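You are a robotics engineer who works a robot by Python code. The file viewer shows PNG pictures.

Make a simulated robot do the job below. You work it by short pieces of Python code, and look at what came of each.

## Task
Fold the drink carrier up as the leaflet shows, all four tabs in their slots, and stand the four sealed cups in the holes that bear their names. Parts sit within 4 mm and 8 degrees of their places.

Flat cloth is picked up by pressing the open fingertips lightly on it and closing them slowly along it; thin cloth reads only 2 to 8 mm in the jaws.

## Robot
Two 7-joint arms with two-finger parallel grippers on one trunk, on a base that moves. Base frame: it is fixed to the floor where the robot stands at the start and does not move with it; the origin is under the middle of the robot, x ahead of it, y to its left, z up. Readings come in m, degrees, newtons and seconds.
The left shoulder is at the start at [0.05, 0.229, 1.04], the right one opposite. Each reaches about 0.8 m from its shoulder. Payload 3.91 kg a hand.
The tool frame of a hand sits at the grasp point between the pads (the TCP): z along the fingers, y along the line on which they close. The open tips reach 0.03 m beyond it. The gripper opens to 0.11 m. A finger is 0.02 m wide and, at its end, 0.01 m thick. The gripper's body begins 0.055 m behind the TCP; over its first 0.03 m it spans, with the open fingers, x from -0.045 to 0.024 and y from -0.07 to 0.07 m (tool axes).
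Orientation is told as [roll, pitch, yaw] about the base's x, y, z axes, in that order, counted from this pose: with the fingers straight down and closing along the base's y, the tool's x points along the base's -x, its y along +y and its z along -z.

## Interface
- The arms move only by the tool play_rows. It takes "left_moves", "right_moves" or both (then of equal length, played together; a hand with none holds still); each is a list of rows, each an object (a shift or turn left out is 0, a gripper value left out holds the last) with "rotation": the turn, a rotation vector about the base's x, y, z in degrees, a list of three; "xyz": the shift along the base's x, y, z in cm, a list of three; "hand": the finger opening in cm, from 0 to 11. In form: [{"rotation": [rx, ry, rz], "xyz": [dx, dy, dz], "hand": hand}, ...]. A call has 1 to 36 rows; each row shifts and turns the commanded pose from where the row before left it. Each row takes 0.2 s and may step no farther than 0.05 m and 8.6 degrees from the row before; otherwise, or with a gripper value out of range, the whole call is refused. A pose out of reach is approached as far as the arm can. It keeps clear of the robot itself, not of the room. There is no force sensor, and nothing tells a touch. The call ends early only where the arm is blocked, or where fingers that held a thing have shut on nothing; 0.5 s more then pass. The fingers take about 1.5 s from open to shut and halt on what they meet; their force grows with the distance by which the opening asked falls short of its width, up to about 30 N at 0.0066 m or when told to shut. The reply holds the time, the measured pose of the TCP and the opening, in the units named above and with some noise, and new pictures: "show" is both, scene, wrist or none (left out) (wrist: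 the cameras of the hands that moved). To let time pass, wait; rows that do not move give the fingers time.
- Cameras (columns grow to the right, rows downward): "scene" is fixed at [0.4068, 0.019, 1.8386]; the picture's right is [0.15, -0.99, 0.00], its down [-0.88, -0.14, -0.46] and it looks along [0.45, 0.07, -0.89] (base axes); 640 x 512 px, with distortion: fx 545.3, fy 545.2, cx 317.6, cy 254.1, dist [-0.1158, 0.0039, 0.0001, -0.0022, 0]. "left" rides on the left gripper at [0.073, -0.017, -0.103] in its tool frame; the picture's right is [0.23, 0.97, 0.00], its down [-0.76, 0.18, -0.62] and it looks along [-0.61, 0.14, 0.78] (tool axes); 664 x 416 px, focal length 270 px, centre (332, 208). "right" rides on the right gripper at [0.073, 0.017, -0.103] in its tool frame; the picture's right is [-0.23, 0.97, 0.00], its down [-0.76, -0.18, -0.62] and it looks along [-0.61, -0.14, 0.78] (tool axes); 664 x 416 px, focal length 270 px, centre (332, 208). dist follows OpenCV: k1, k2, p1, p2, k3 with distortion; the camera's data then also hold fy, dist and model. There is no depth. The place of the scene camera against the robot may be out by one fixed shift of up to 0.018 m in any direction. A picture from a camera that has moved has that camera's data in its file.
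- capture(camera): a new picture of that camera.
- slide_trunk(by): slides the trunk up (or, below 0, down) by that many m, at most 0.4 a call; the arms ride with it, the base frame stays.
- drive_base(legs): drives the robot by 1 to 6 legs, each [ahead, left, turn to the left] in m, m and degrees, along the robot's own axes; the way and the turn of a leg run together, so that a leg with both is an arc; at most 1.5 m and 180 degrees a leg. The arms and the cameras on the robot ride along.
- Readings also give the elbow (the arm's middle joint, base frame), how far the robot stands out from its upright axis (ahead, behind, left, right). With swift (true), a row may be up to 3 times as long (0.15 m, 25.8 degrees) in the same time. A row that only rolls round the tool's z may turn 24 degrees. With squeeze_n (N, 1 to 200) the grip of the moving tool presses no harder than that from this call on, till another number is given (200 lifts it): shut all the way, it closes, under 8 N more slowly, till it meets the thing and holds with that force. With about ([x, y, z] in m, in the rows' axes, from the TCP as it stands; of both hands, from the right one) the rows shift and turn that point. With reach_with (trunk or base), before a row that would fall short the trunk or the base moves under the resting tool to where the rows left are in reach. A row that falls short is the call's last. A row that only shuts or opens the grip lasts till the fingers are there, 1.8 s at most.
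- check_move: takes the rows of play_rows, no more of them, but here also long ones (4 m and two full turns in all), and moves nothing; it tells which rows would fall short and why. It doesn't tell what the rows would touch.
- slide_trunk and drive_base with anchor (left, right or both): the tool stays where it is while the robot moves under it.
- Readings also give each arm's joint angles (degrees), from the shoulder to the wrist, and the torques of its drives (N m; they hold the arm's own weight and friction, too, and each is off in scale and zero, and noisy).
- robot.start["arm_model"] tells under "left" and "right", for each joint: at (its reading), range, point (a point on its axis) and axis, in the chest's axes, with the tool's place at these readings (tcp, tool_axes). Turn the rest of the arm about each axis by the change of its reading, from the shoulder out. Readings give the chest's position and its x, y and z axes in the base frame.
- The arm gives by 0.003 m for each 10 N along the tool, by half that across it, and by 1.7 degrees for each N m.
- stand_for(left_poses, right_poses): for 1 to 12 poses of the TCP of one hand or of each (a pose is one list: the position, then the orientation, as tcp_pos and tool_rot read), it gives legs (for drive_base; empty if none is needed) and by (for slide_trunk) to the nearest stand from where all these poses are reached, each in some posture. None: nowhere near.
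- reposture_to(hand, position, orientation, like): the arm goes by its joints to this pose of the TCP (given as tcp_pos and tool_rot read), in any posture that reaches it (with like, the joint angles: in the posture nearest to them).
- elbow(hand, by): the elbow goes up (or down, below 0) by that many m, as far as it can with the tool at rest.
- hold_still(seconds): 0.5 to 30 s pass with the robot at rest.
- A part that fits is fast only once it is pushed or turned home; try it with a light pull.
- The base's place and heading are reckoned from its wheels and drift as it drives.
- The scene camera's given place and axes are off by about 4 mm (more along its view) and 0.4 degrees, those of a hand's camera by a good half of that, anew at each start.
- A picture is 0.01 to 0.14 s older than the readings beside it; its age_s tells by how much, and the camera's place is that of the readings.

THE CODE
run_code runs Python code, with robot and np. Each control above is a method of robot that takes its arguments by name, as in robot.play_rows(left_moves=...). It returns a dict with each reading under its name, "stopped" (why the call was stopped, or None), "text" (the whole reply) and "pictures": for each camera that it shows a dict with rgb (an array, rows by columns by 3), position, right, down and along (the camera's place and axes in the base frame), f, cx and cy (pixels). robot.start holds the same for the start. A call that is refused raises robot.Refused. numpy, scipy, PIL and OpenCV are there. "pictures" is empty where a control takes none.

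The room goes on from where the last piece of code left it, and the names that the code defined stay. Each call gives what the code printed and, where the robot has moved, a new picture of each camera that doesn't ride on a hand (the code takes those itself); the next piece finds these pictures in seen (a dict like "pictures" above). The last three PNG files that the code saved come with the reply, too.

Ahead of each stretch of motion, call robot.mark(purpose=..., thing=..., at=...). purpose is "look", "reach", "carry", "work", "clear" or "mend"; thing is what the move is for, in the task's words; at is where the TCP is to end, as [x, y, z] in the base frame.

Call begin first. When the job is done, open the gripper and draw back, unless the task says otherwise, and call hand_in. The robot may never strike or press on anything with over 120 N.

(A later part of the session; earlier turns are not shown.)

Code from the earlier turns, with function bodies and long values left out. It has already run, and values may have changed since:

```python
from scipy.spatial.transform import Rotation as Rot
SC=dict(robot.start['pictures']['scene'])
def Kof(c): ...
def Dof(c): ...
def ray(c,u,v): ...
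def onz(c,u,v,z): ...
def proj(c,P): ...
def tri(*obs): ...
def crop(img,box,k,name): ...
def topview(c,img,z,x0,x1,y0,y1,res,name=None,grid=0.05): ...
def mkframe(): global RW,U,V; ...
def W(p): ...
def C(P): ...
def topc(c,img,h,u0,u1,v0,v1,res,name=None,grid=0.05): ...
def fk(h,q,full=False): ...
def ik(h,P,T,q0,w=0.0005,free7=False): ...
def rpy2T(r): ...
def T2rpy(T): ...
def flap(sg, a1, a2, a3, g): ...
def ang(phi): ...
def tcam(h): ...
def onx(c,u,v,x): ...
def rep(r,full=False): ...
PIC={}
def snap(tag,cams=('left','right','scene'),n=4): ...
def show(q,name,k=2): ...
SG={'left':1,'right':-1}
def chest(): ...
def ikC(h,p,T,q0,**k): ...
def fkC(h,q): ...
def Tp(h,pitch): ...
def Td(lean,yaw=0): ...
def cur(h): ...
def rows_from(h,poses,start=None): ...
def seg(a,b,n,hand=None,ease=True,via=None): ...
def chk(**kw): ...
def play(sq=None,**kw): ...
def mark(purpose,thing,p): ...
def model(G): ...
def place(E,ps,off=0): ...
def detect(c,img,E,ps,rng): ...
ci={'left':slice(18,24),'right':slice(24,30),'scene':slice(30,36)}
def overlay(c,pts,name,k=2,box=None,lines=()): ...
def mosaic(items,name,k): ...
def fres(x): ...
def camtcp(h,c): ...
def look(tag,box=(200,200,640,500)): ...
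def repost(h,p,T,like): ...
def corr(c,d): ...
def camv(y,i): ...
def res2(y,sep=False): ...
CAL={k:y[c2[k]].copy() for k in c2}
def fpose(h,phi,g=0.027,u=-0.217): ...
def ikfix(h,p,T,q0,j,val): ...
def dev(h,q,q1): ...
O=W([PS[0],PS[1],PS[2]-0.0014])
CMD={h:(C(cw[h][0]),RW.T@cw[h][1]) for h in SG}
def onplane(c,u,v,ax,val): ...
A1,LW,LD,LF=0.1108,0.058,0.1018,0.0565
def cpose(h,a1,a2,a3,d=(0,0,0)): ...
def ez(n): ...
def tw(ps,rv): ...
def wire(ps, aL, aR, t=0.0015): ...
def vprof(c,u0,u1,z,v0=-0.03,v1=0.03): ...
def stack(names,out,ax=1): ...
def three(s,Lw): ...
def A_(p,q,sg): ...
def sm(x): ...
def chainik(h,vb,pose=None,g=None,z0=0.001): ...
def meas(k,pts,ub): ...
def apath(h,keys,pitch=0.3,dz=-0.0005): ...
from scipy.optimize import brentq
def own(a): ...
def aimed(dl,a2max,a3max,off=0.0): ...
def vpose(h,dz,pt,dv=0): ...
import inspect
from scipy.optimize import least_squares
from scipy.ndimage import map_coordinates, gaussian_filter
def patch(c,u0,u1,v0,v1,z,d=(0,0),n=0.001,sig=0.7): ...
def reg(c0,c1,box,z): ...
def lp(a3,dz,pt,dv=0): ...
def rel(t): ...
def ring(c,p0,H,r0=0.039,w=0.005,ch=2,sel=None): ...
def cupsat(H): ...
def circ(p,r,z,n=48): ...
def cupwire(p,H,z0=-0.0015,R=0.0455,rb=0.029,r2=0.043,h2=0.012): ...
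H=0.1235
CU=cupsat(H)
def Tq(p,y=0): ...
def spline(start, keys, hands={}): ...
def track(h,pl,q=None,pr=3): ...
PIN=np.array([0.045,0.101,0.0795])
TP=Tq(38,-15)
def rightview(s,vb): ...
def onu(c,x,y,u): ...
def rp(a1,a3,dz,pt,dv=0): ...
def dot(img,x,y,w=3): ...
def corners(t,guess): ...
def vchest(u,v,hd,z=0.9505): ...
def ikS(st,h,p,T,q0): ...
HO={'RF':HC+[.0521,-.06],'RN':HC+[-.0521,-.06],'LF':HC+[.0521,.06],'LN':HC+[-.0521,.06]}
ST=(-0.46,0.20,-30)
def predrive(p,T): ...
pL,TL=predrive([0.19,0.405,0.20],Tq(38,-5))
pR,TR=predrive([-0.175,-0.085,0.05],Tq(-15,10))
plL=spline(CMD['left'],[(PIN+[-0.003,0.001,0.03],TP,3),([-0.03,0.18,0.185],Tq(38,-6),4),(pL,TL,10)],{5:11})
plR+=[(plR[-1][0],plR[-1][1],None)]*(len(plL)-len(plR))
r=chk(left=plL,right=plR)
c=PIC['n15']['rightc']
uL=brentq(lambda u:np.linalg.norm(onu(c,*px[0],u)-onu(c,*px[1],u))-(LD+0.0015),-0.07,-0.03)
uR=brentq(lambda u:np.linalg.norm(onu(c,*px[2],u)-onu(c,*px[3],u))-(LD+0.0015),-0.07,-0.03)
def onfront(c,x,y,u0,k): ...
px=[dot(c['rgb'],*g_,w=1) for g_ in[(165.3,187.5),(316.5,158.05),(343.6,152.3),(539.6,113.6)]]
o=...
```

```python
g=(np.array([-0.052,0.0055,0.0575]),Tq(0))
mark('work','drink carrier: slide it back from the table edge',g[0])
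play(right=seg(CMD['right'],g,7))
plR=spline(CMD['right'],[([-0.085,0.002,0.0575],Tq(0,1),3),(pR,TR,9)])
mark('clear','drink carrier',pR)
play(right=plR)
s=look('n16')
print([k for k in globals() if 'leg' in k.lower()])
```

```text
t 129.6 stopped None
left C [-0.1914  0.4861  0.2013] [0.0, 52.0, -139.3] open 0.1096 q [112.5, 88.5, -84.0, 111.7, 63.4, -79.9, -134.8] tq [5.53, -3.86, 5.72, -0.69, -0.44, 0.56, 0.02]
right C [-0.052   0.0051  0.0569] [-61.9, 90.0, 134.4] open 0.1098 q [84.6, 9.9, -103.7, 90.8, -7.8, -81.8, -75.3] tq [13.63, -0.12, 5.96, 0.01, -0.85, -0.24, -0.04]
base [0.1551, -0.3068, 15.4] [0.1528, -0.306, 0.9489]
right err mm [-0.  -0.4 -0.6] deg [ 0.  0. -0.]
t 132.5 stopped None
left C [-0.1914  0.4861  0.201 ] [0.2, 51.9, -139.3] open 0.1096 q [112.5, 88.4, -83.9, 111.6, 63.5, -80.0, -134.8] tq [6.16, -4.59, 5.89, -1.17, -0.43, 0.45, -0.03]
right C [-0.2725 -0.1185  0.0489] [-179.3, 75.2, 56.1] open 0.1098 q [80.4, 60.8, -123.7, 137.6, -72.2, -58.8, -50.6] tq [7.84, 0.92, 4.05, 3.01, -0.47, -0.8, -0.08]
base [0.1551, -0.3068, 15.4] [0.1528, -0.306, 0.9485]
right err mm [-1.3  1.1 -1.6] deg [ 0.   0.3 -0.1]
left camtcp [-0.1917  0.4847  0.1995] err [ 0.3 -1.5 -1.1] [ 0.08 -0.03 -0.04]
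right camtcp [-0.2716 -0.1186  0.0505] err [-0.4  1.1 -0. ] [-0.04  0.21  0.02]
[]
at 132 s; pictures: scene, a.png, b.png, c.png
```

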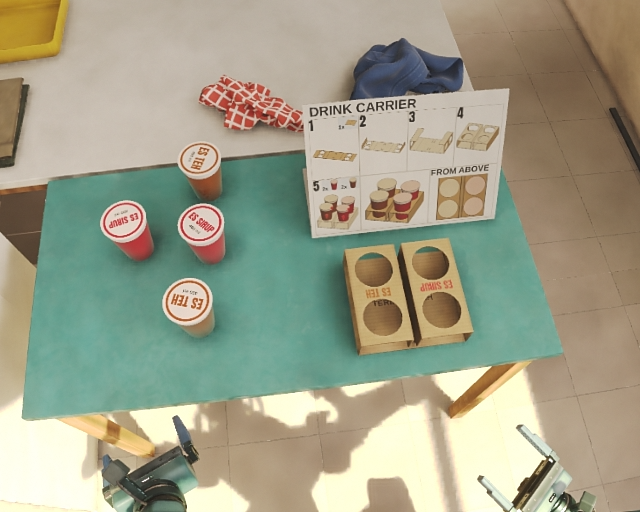

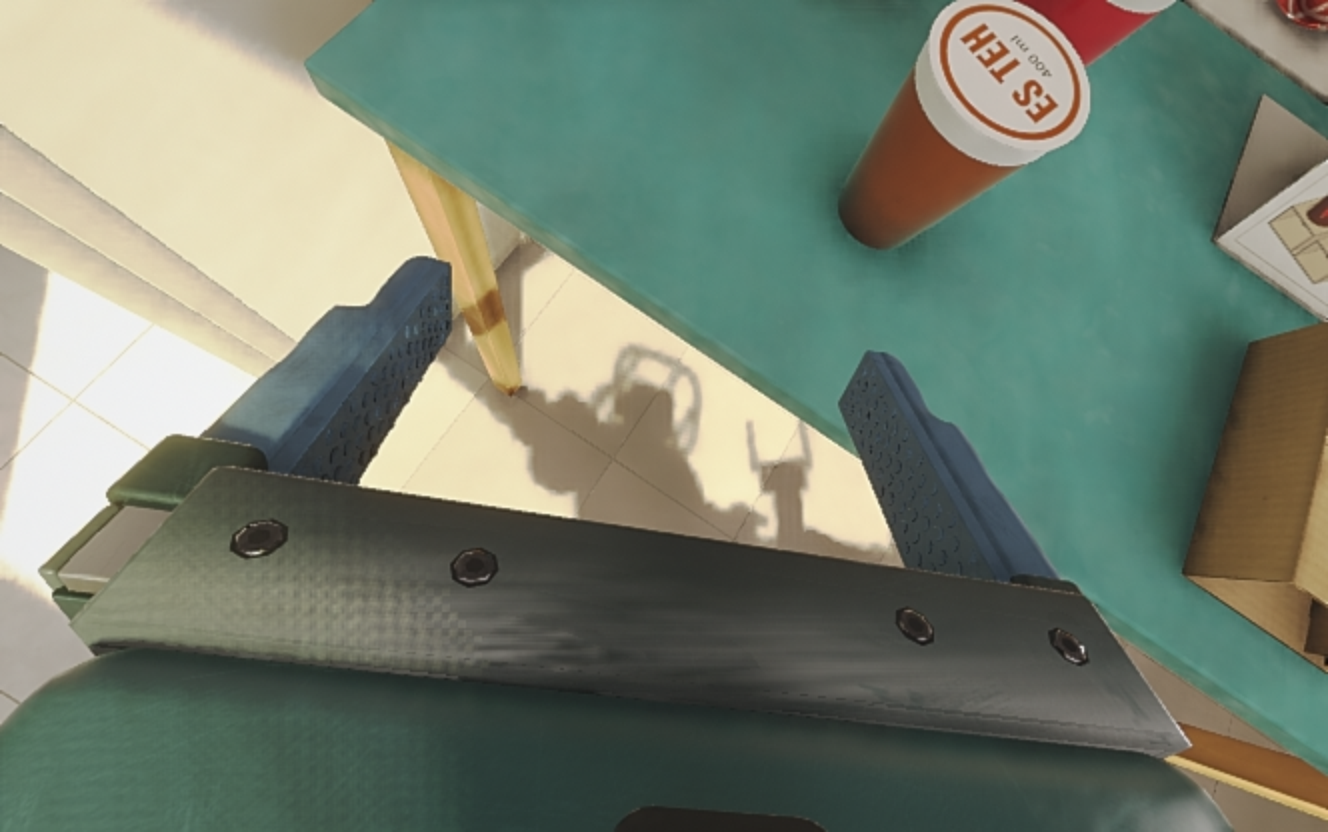

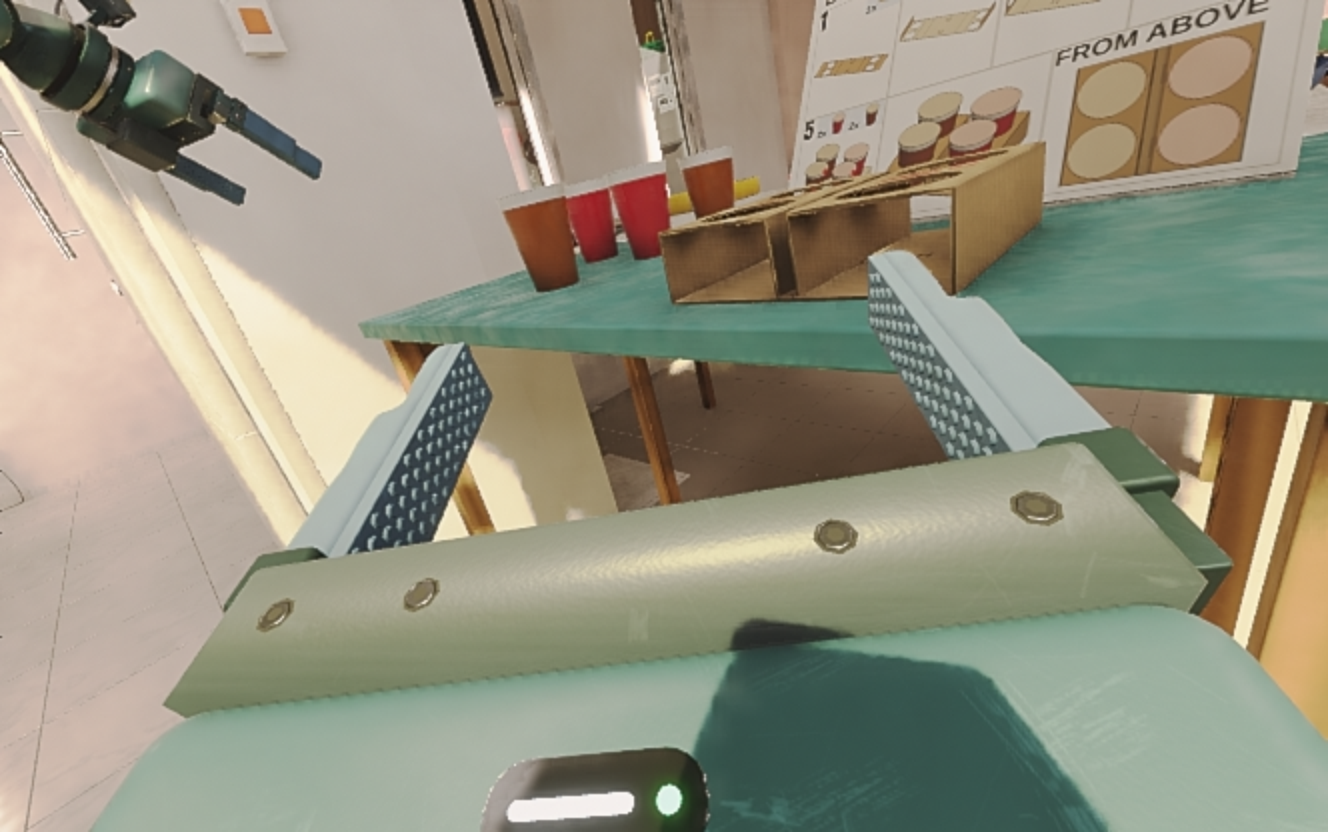

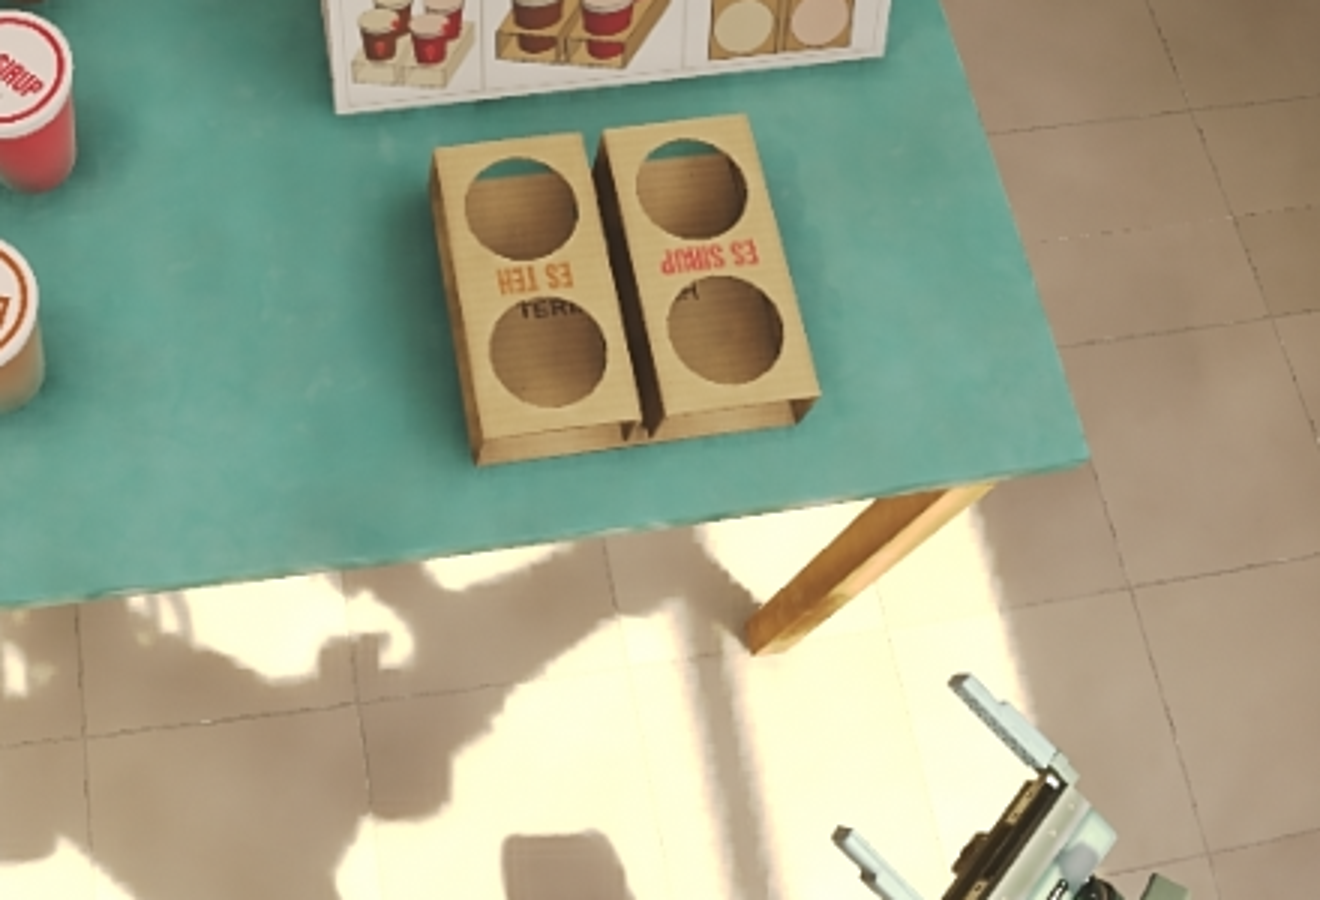

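```python
def hole(c,p0,z=0.058,r0=0.0388,arc=(0,360),w=0.004,ch=0):
    p=np.array(p0[:2],float);r=r0
    for it in range(3):
        pts=[]
        for a in np.radians(np.arange(*arc,5)):
            rr=np.arange(r-w,r+w,0.0001);P=np.c_[p[0]+rr*np.cos(a),p[1]+rr*np.sin(a),np.full(len(rr),z)];q=proj(c,W(P))
            x=np.gradient(map_coordinates(c['rgb'][...,ch].astype(float),[q[:,1],q[:,0]],order=3));i=np.argmax(x)
            if 2<i<len(rr)-3: pts.append(P[i,:2])
        pts=np.array(pts);o=least_squares(lambda x:np.linalg.norm(pts-x[:2],axis=1)-x[2],[*p,r],loss='cauchy',f_scale=0.0004);p=o.x[:2];r=o.x[2]
    return p,r,np.median(abs(o.fun)),len(pts)
for k in HO:
    o=hole(PIC['n16']['scenec'],HO[k]+[0,0.002]);HO[k]=o[0];print(k,o)
c0,R0=chest();h0=np.degrees(np.arctan2(*(RW.T@R0)[[1,0],0]));d=np.array(ST[:2])-C(c0)[:2];th=ST[2]-h0
a=np.radians(h0+th/2);leg=np.array([[np.cos(a),np.sin(a)],[-np.sin(a),np.cos(a)]])@d/np.sinc(th/360);print(leg,th)
mark('reach','first ES SIRUP cup',[0.19,0.405,0.20])
r=robot.drive_base(legs=[[float(leg[0]),float(leg[1]),float(th)]]);rep(r)
for h in SG: CMD[h]=cur(h)
print(C(chest()[0]))
s=look('n17')
```

```text
RF (array([ 0.1355, -0.0542]), np.float64(0.038537554103807124), np.float64(0.00019318553624000923), 72)
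RN (array([ 0.0314, -0.0542]), np.float64(0.03855045319786622), np.float64(0.00020097574384314934), 72)
LF (array([0.1353, 0.0649]), np.float64(0.03862784074595569), np.float64(0.00021481731707161458), 72)
LN (array([0.0312, 0.065 ]), np.float64(0.0385442246116615), np.float64(0.00019382659367482222), 72)
[0.1379 0.2577] -29.222301407076724
t 135.4 stopped None
left C [0.1848 0.4184 0.2   ] [0.1, 52.1, -167.5] open 0.1096 q [112.5, 88.4, -83.9, 111.6, 63.5, -80.0, -134.8] tq [5.82, -3.49, 5.37, -0.65, -0.47, 0.58, 0.0]
right C [-0.1709 -0.0775  0.0492] [-179.3, 75.1, 27.9] open 0.1098 q [80.5, 60.7, -123.7, 137.6, -72.1, -58.9, -50.6] tq [7.35, 1.63, 4.2, 2.92, -0.6, -0.69, -0.06]
base [0.2844, -0.049, -12.4] [0.2841, -0.0477, 0.9483]
[-0.4606  0.2015  0.1674]
left camtcp [0.1843 0.4181 0.1995] err [-0.5 -0.3 -0.5] [ 0.08 -0.03 -0.06]
right camtcp [-0.1696 -0.0761  0.0493] err [1.3 1.4 0.1] [-0.18  0.08  0.16]
at 135 s; pictures: scene, a.png, b.png, c.png
```

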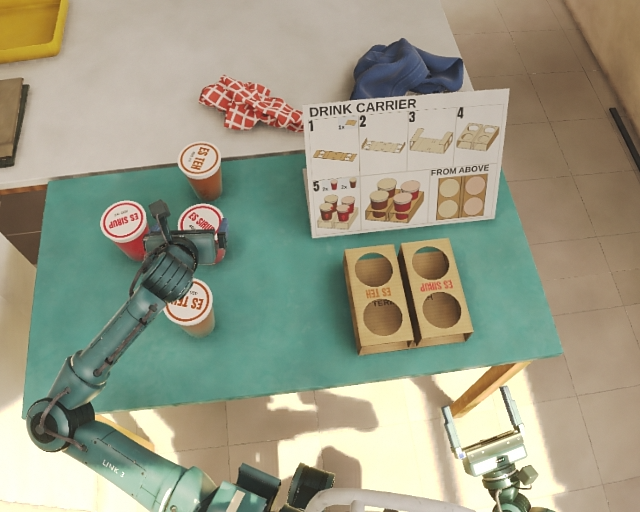

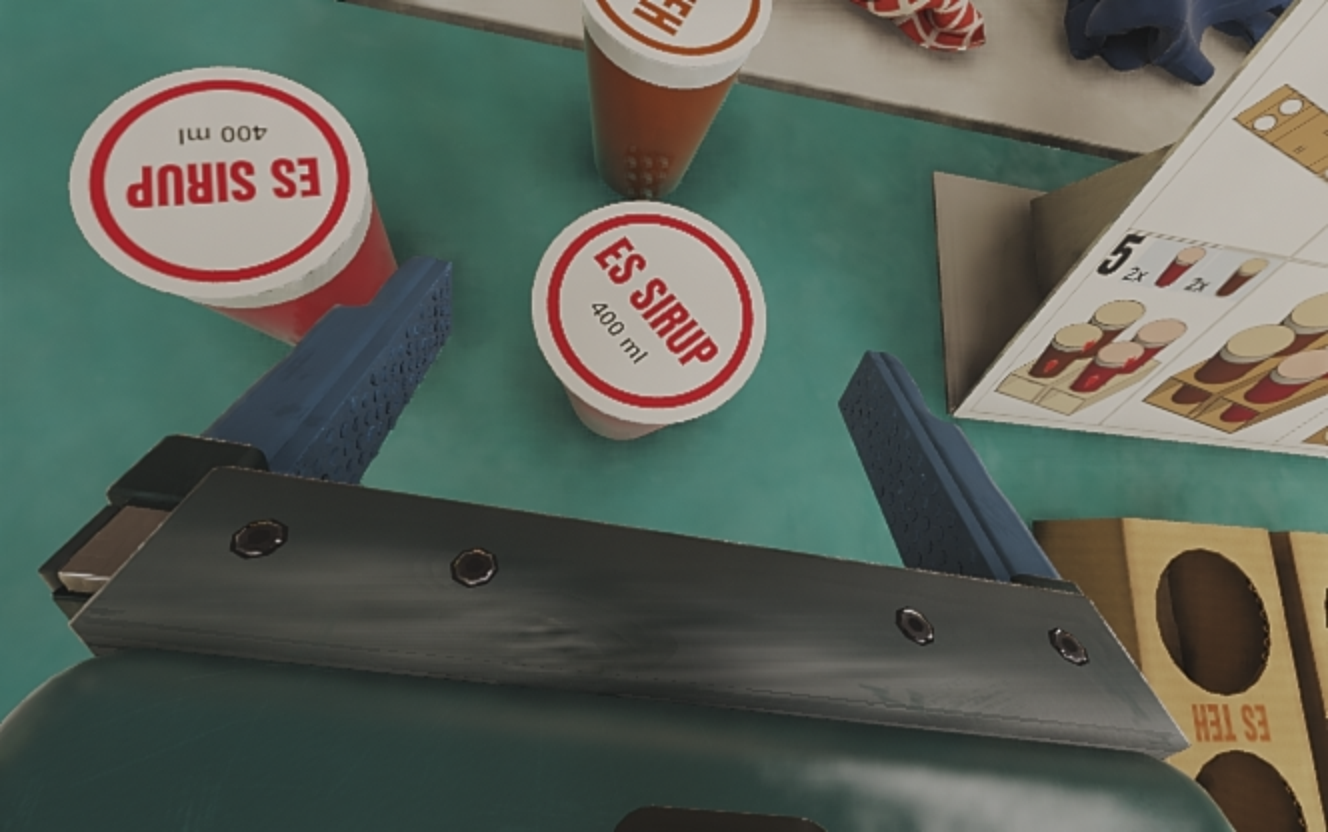

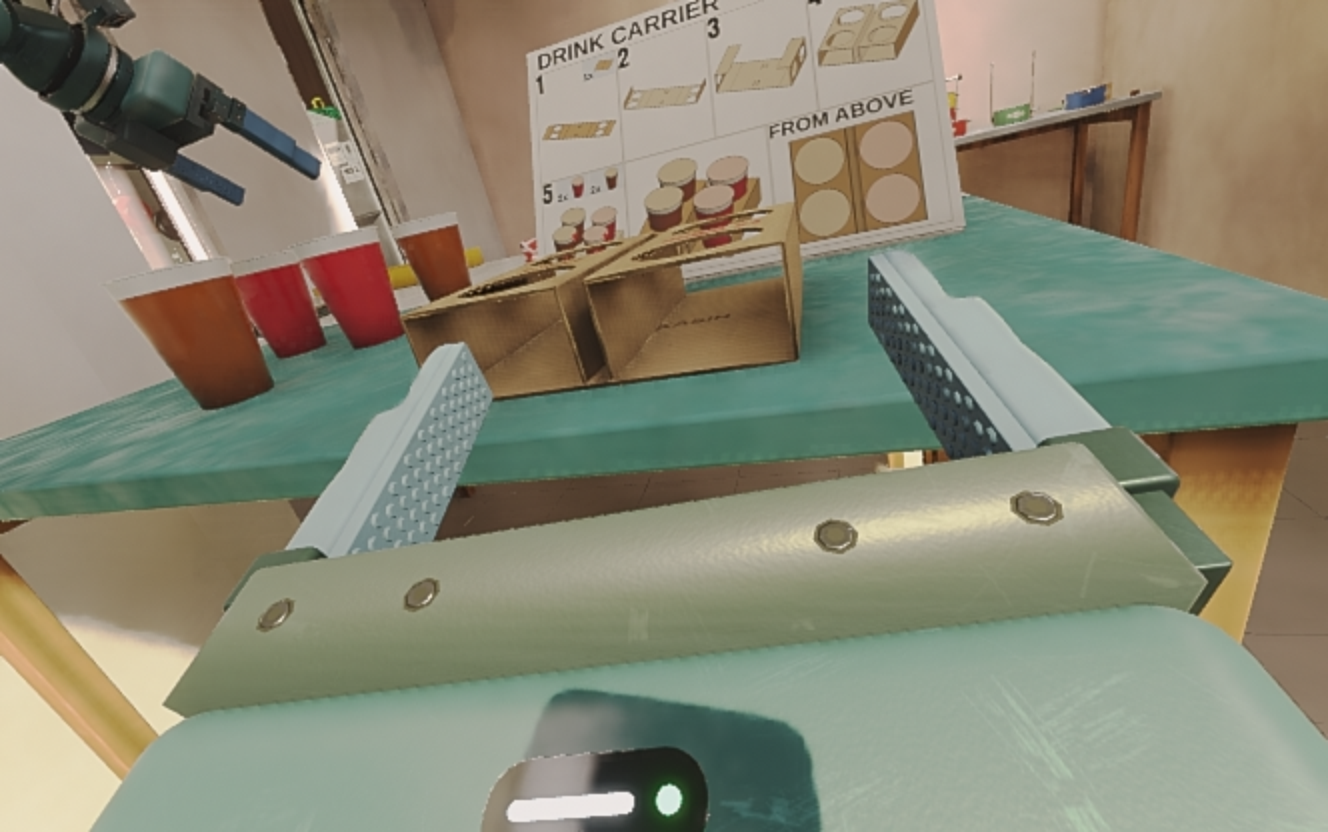

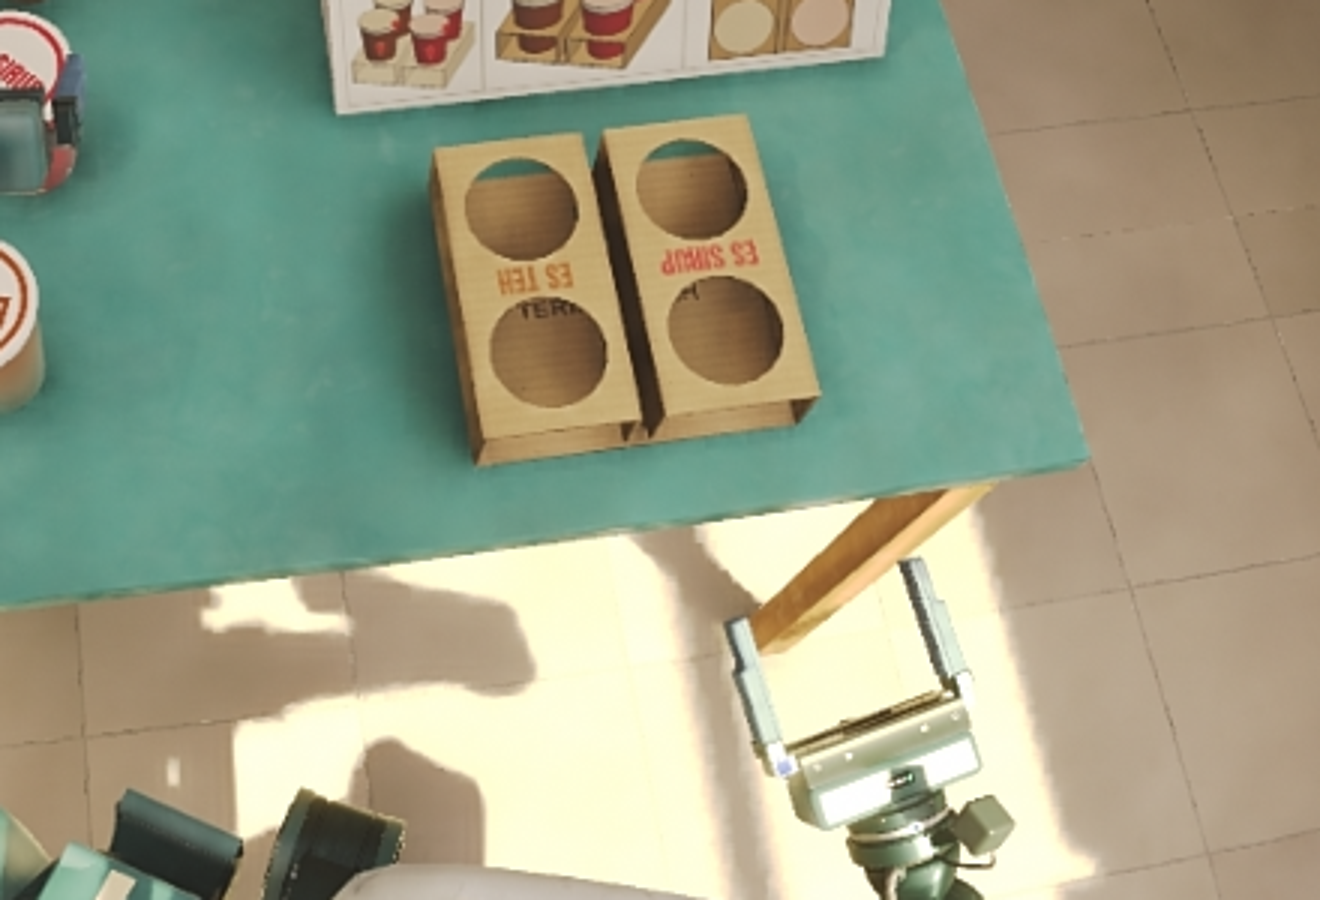

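```python
s=PIC['n17'];c=s['leftc'];M={}
for k,(x,y) in {'S1':(650,312),'S2':(220,182)}.items():
    p0=C(onz(c,x/2,y/2,O[2]+H));o=ring(c,p0,H,w=0.006);M[k]=o[0];print(k,o,(o[0]-CU[k])*1000)
p0=C(onz(c,1212/2,620/2,O[2]+0.058));o=hole(c,p0);M['LF']=o[0];print(o,(o[0]-HO['LF'])*1000)
cr=s['rightc']
crop(cr['rgb']*1.3,(190,90,420,210),7,'a.png')
overlay(c,[],'b.png',2,None,[circ(M['S1'],0.0386,H),circ(M['S2'],0.0386,H),circ(M['S1'],0.0465,H),circ(M['S1'],0.03,-0.002),circ(M['LF'],0.0388,0.058)])
```

```text
S1 (array([0.2432, 0.4117]), np.float64(0.038214058902660754), np.float64(0.0009927541862391376), 60) [-4.4237 11.5664]
S2 (array([0.2685, 0.5688]), np.float64(0.03830470835305961), np.float64(0.0010501212840433028), 60) [-7.1166 11.5562]
(array([0.1351, 0.075 ]), np.float64(0.038265571348066185), np.float64(0.00019934533121110723), 72) [-0.1944 10.1674]
at 135 s; pictures: a.png, b.png
```

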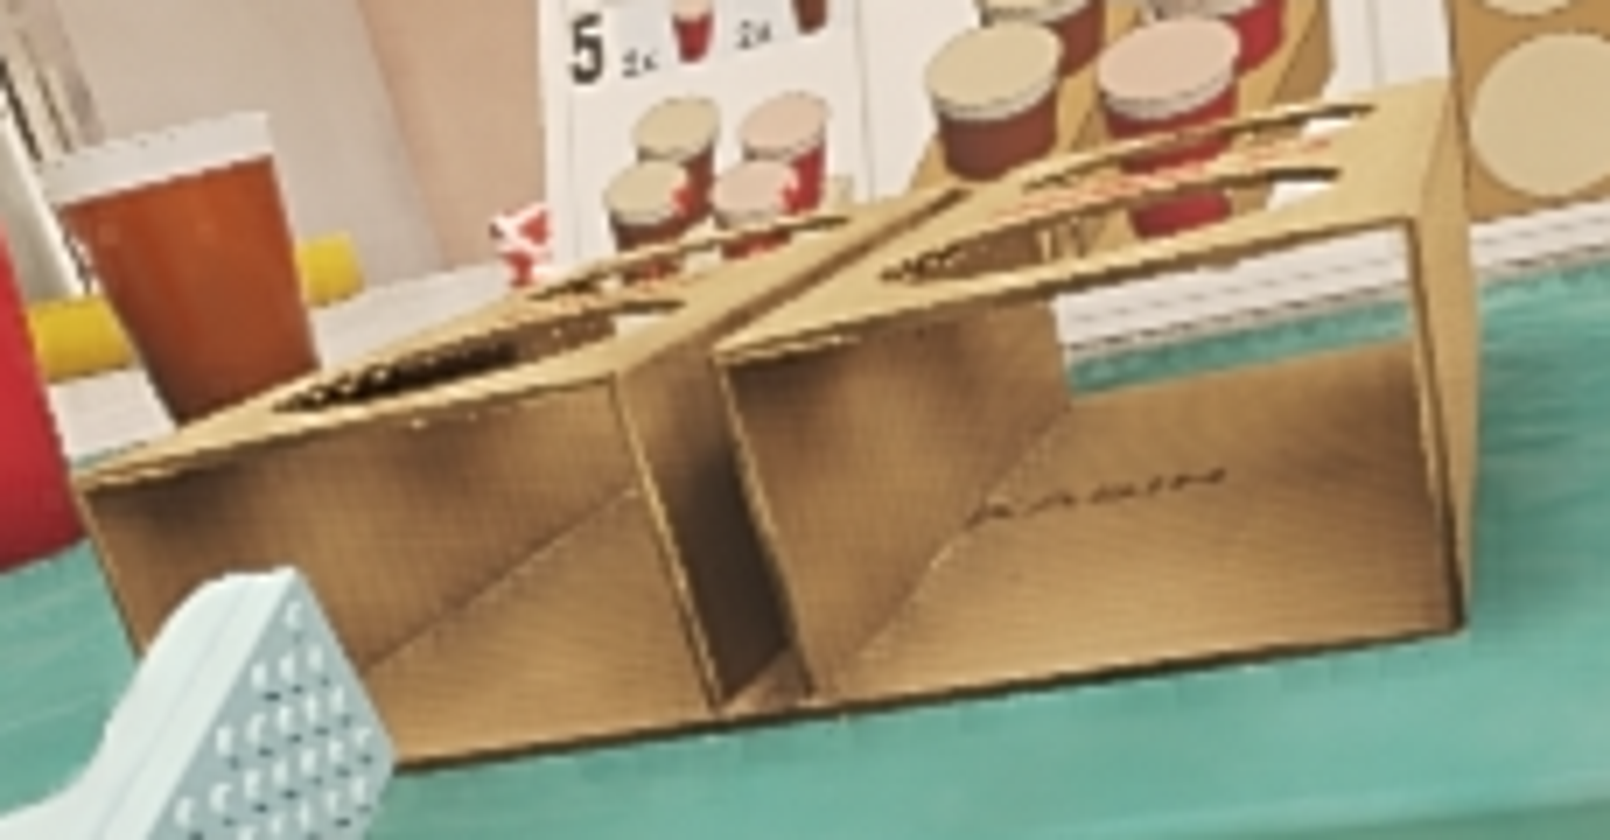

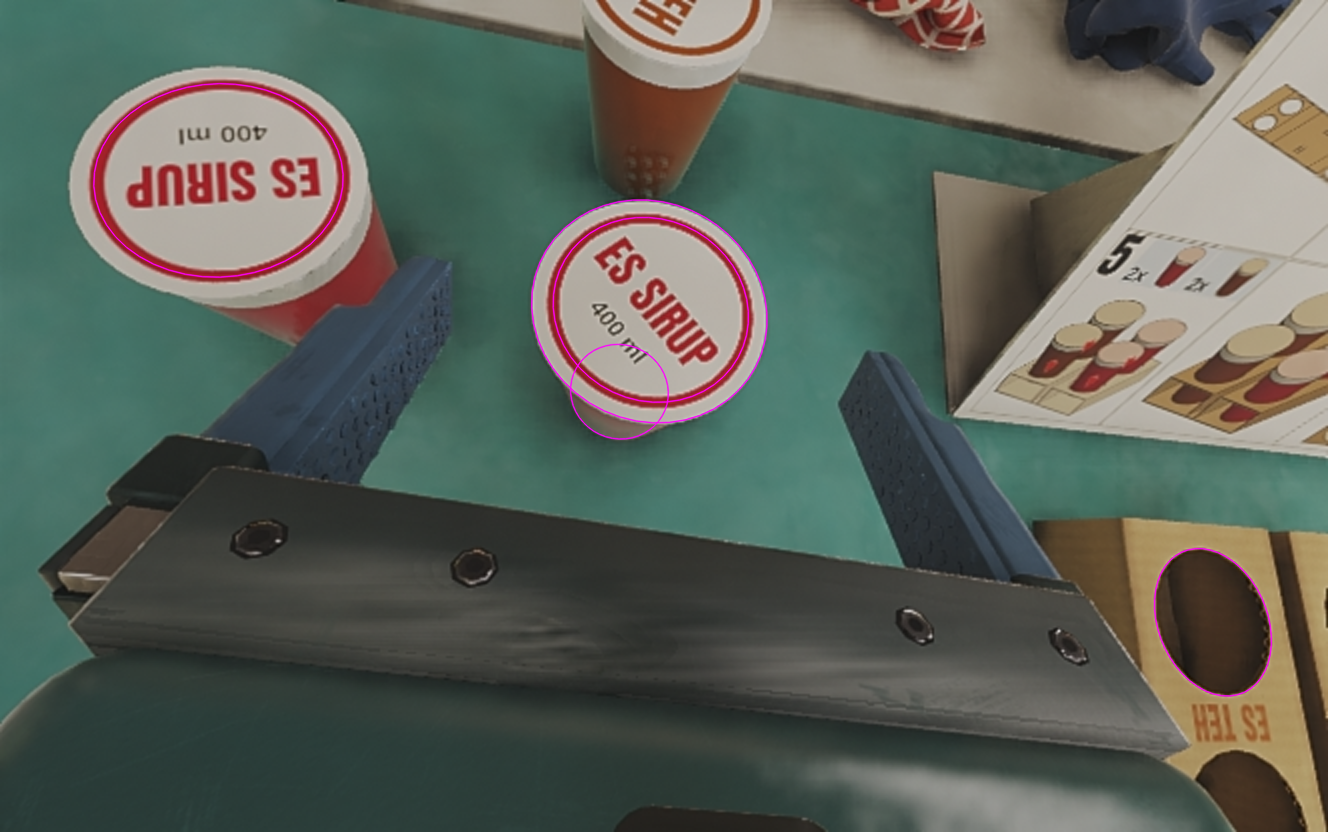

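```python
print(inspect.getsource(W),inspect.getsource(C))
A=np.array([CU['S1'],CU['S2'],HO['LF']]);B=np.array([M['S1'],M['S2'],M['LF']])
def R2(a): return np.array([[np.cos(a),-np.sin(a)],[np.sin(a),np.cos(a)]])
o=least_squares(lambda x:(A@R2(x[2]).T+x[:2]-B).ravel(),[0,0,0]);print(o.x,np.degrees(o.x[2]),(o.fun*1000).round(1))
O_old,RW_old,SC_old=O.copy(),RW.copy(),dict(SC)
Rd=Rot.from_euler('z',o.x[2]).as_matrix();scp=C(SC['position']);sca={k:RW.T@np.array(SC[k]) for k in('right','down','along')}
O=W([*o.x[:2],0]);RW=RW@Rd
SC=dict(SC,position=W(scp),**{k:RW@v for k,v in sca.items()})
for h in SG: CMD[h]=camtcp(h,PIC['n17'][h])
CMD['left']=(CMD['left'][0]+[0,0.0005,0.0007],CMD['left'][1])
print(CMD['left'][0])
def ringpx(c,P0,r0=0.0383,w=0.004,ch=1,n=np.array([0,0,1.])):
    e1=np.cross([0,1,0],n);e1/=np.linalg.norm(e1);e2=np.cross(n,e1);out=[]
    for a in np.radians(np.arange(0,360,5)):
        rr=np.arange(r0-w,r0+w,0.0001);P=P0+rr[:,None]*(np.cos(a)*e1+np.sin(a)*e2);q=proj(c,W(P))
        if q.min()<1: continue
        x=map_coordinates(c['rgb'][...,ch].astype(float),[q[:,1],q[:,0]],order=1);hi=min(x[:8].max(),x[-8:].max());lo=x.min()
        if hi-lo<25 or abs(x[:8].max()-x[-8:].max())>0.5*(hi-lo): continue
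        wt=np.clip((hi+lo)/2-x,0,(hi-lo)/5);out.append((q*wt[:,None]).sum(0)/wt.sum())
    return np.array(out)
def lid(c,P0,r0=0.0383,tilt=False,fixz=False):
    P=np.array(P0,float);n=np.array([0,0,1.])
    for it,w in enumerate((0.0062,0.0045,0.004)):
        px=ringpx(c,P,r0,w,n=n);D=np.array([RW.T@ray(c,*q)[1] for q in px]);oc=C(c['position'])
        def f(x):
            nn=np.array([x[3],x[4],1.]);X=oc+D*(((x[:3]-oc)@nn)/(D@nn))[:,None]
            return np.r_[np.linalg.norm(X-x[:3],axis=1)-r0,x[3:]*(0 if tilt else 1),(x[2]-P0[2])*(30 if fixz else 0)]
        o=least_squares(f,[*P,*(n[:2]/n[2])],loss='soft_l1',f_scale=0.0003);P=o.x[:3];n=np.r_[o.x[3:],1];n/=np.linalg.norm(n)
    print('lid',(P*1000).round(1),'tilt',np.degrees(n[:2]).round(2),'n',len(px),'res',(np.std(o.fun)*1000).round(2));return P,n
for k in('S1','S2'): lid(c,np.r_[CU[k],H]);lid(c,np.r_[CU[k],H],tilt=True)
P,_=lid(c,np.r_[CU['S1'],H],fixz=True)
GZ=0.119
g=(np.r_[P[:2],GZ],Tq(38,-5))
mark('reach','first ES SIRUP cup',g[0])
play(left=spline(CMD['left'],[(g[0]+[-0.018,0.0015,0.03],g[1],4),(g[0],g[1],4)]))
s=look('n18');lid(s['leftc'],P,tilt=True)
```

```text
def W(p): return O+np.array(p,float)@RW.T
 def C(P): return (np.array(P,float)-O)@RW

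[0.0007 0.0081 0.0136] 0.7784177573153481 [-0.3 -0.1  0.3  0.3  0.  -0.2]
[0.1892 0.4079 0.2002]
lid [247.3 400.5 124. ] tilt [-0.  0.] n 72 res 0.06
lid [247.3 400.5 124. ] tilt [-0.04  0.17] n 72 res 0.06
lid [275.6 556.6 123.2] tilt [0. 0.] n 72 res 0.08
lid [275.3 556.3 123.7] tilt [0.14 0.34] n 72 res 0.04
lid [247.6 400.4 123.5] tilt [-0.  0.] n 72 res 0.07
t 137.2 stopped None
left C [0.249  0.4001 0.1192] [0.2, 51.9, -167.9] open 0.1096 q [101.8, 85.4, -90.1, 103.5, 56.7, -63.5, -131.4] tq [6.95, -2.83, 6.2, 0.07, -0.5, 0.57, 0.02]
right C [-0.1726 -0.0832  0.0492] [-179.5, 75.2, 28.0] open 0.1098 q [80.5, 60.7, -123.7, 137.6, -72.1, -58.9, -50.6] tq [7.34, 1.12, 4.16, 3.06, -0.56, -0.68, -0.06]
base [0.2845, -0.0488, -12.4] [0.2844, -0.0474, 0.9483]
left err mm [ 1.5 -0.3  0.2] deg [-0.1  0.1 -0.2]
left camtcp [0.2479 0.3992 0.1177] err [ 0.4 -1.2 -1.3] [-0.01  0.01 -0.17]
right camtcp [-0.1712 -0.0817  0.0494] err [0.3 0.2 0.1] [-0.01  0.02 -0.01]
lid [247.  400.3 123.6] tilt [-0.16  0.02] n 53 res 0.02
at 137 s; pictures: scene, a.png, b.png, c.png
```

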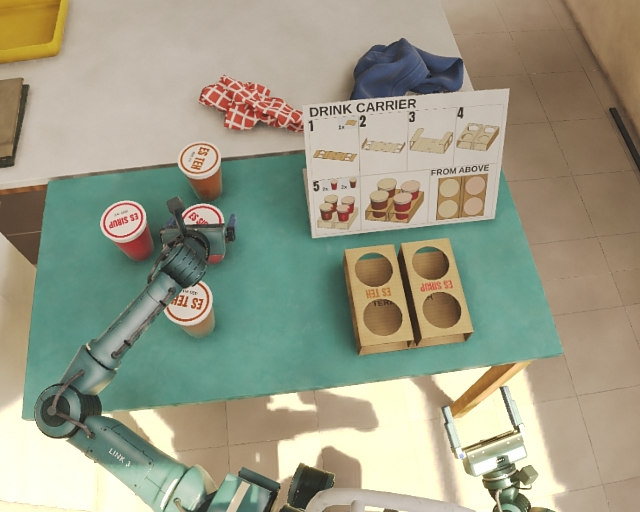

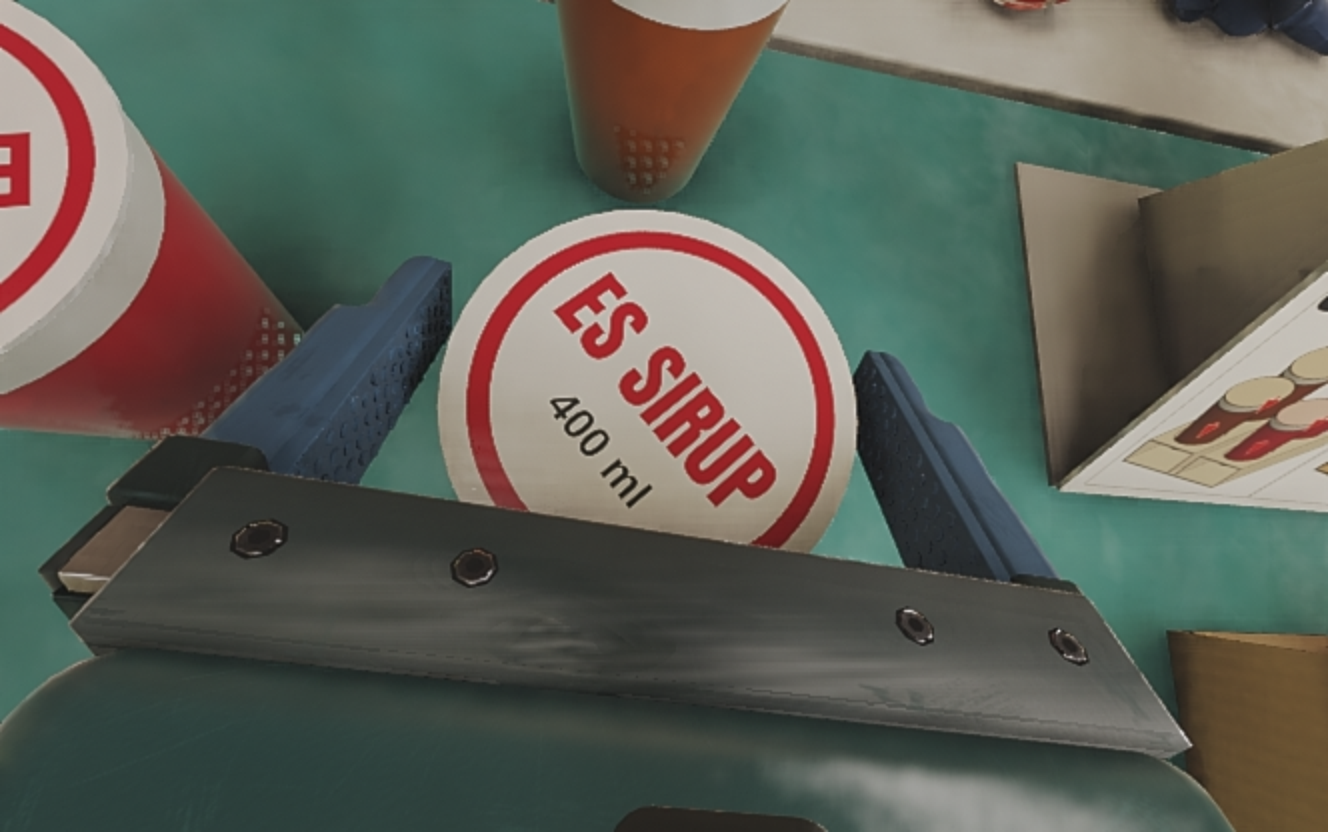

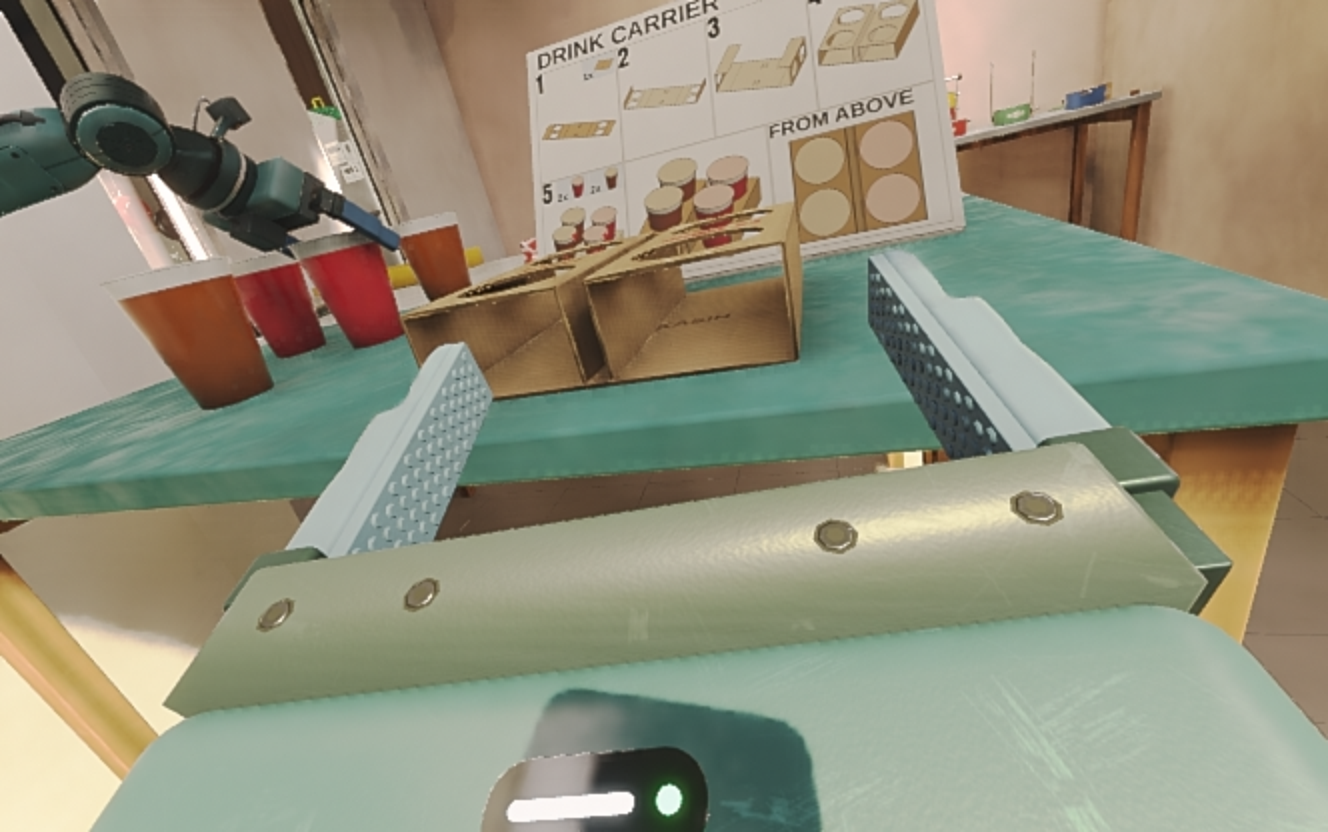

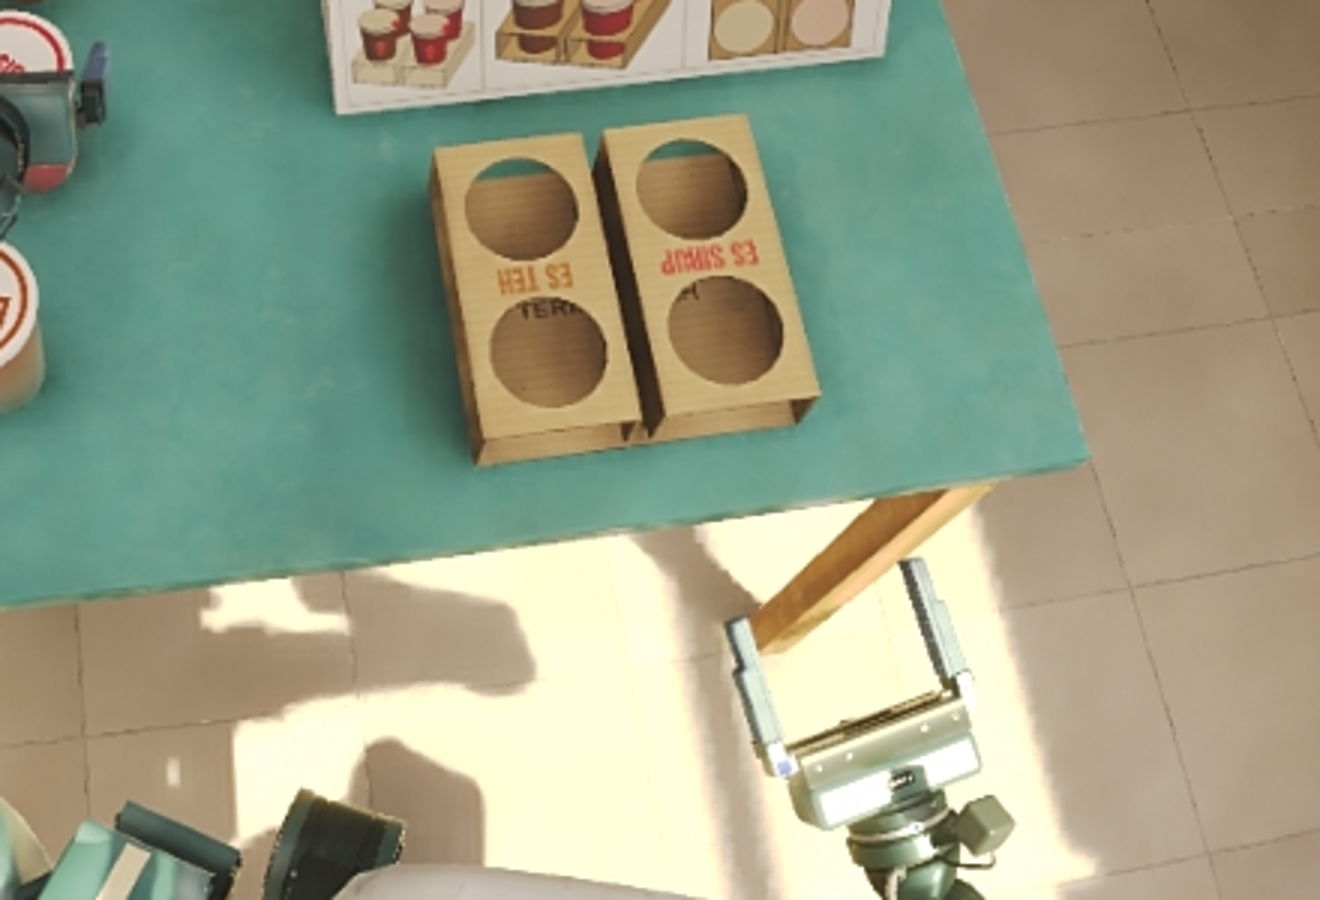

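```python
def inhand(tag):
    s=snap(tag);s['cmd']=dict(CMD)
    for k in ci: s[k+'c']=corr(s[k] if k!='scene' else dict(SC,rgb=s[k]['rgb']),CAL[k])
    p,T=camtcp('left',s['left']);P,n=lid(s['leftc'],p+[0,0,0.005],tilt=True)
    print(tag,'lid-tcp',((P-p)*1000).round(1),'tool',(T.T@(P-p)*1000).round(1),'tcp err',((p-CMD['left'][0])*1000).round(1));return s,P,n
mark('carry','first ES SIRUP cup',np.r_[HO['RF'],GZ+0.003])
play(sq=12,left=[(g[0],g[1],0)])
inhand('n19')
play(left=[(g[0]+[0,0,0.004],g[1],None),(g[0]+[0,0,0.014],g[1],None)])
s,P,n=inhand('n20')
show(s['left'],'a.png');crop(s['right']['rgb'],(100,60,260,200),7,'b.png')
```

```text
t 138.9 stopped None
left C [0.249  0.4005 0.1193] [0.3, 51.9, -167.8] open 0.0893 q [101.7, 85.4, -90.1, 103.5, 56.8, -63.4, -131.4] tq [7.11, -2.06, 6.52, 0.04, -0.25, 0.76, -0.03]
right C [-0.1725 -0.0831  0.0492] [-179.4, 75.1, 27.9] open 0.1098 q [80.5, 60.7, -123.7, 137.6, -72.1, -58.9, -50.6] tq [7.48, 1.25, 4.39, 3.02, -0.55, -0.69, -0.06]
base [0.2845, -0.0488, -12.4] [0.2843, -0.0473, 0.9483]
left err mm [1.5 0.2 0.3] deg [-0.2  0.1 -0.1]
lid [246.9 399.7 123.9] tilt [ 0.07 -0.08] n 53 res 0.03
n19 lid-tcp [-1.1  0.   6. ] tool [ 4.1  0.1 -4.5] tcp err [ 0.4 -0.7 -1.2]
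t 139.8 stopped None
left C [0.247  0.4003 0.1336] [0.3, 51.9, -167.8] open 0.0892 q [102.9, 84.9, -88.6, 103.1, 58.1, -65.6, -132.8] tq [9.34, -2.36, 7.55, -0.1, -0.78, 0.83, -0.04]
right C [-0.1723 -0.083   0.0492] [-179.5, 75.2, 27.9] open 0.1098 q [80.5, 60.7, -123.7, 137.6, -72.1, -58.8, -50.6] tq [7.7, 1.45, 4.25, 2.91, -0.59, -0.67, -0.04]
base [0.2845, -0.0488, -12.4] [0.2846, -0.0472, 0.9483]
left err mm [-0.6 -0.1  0.6] deg [-0.2  0.1 -0.1]
lid [246.2 400.1 139.1] tilt [ 0.01 -0.17] n 52 res 0.03
n20 lid-tcp [-1.1 -0.   6. ] tool [ 4.1  0.1 -4.6] tcp err [-0.3 -0.2  0.1]
at 140 s; pictures: scene, a.png, b.png
```

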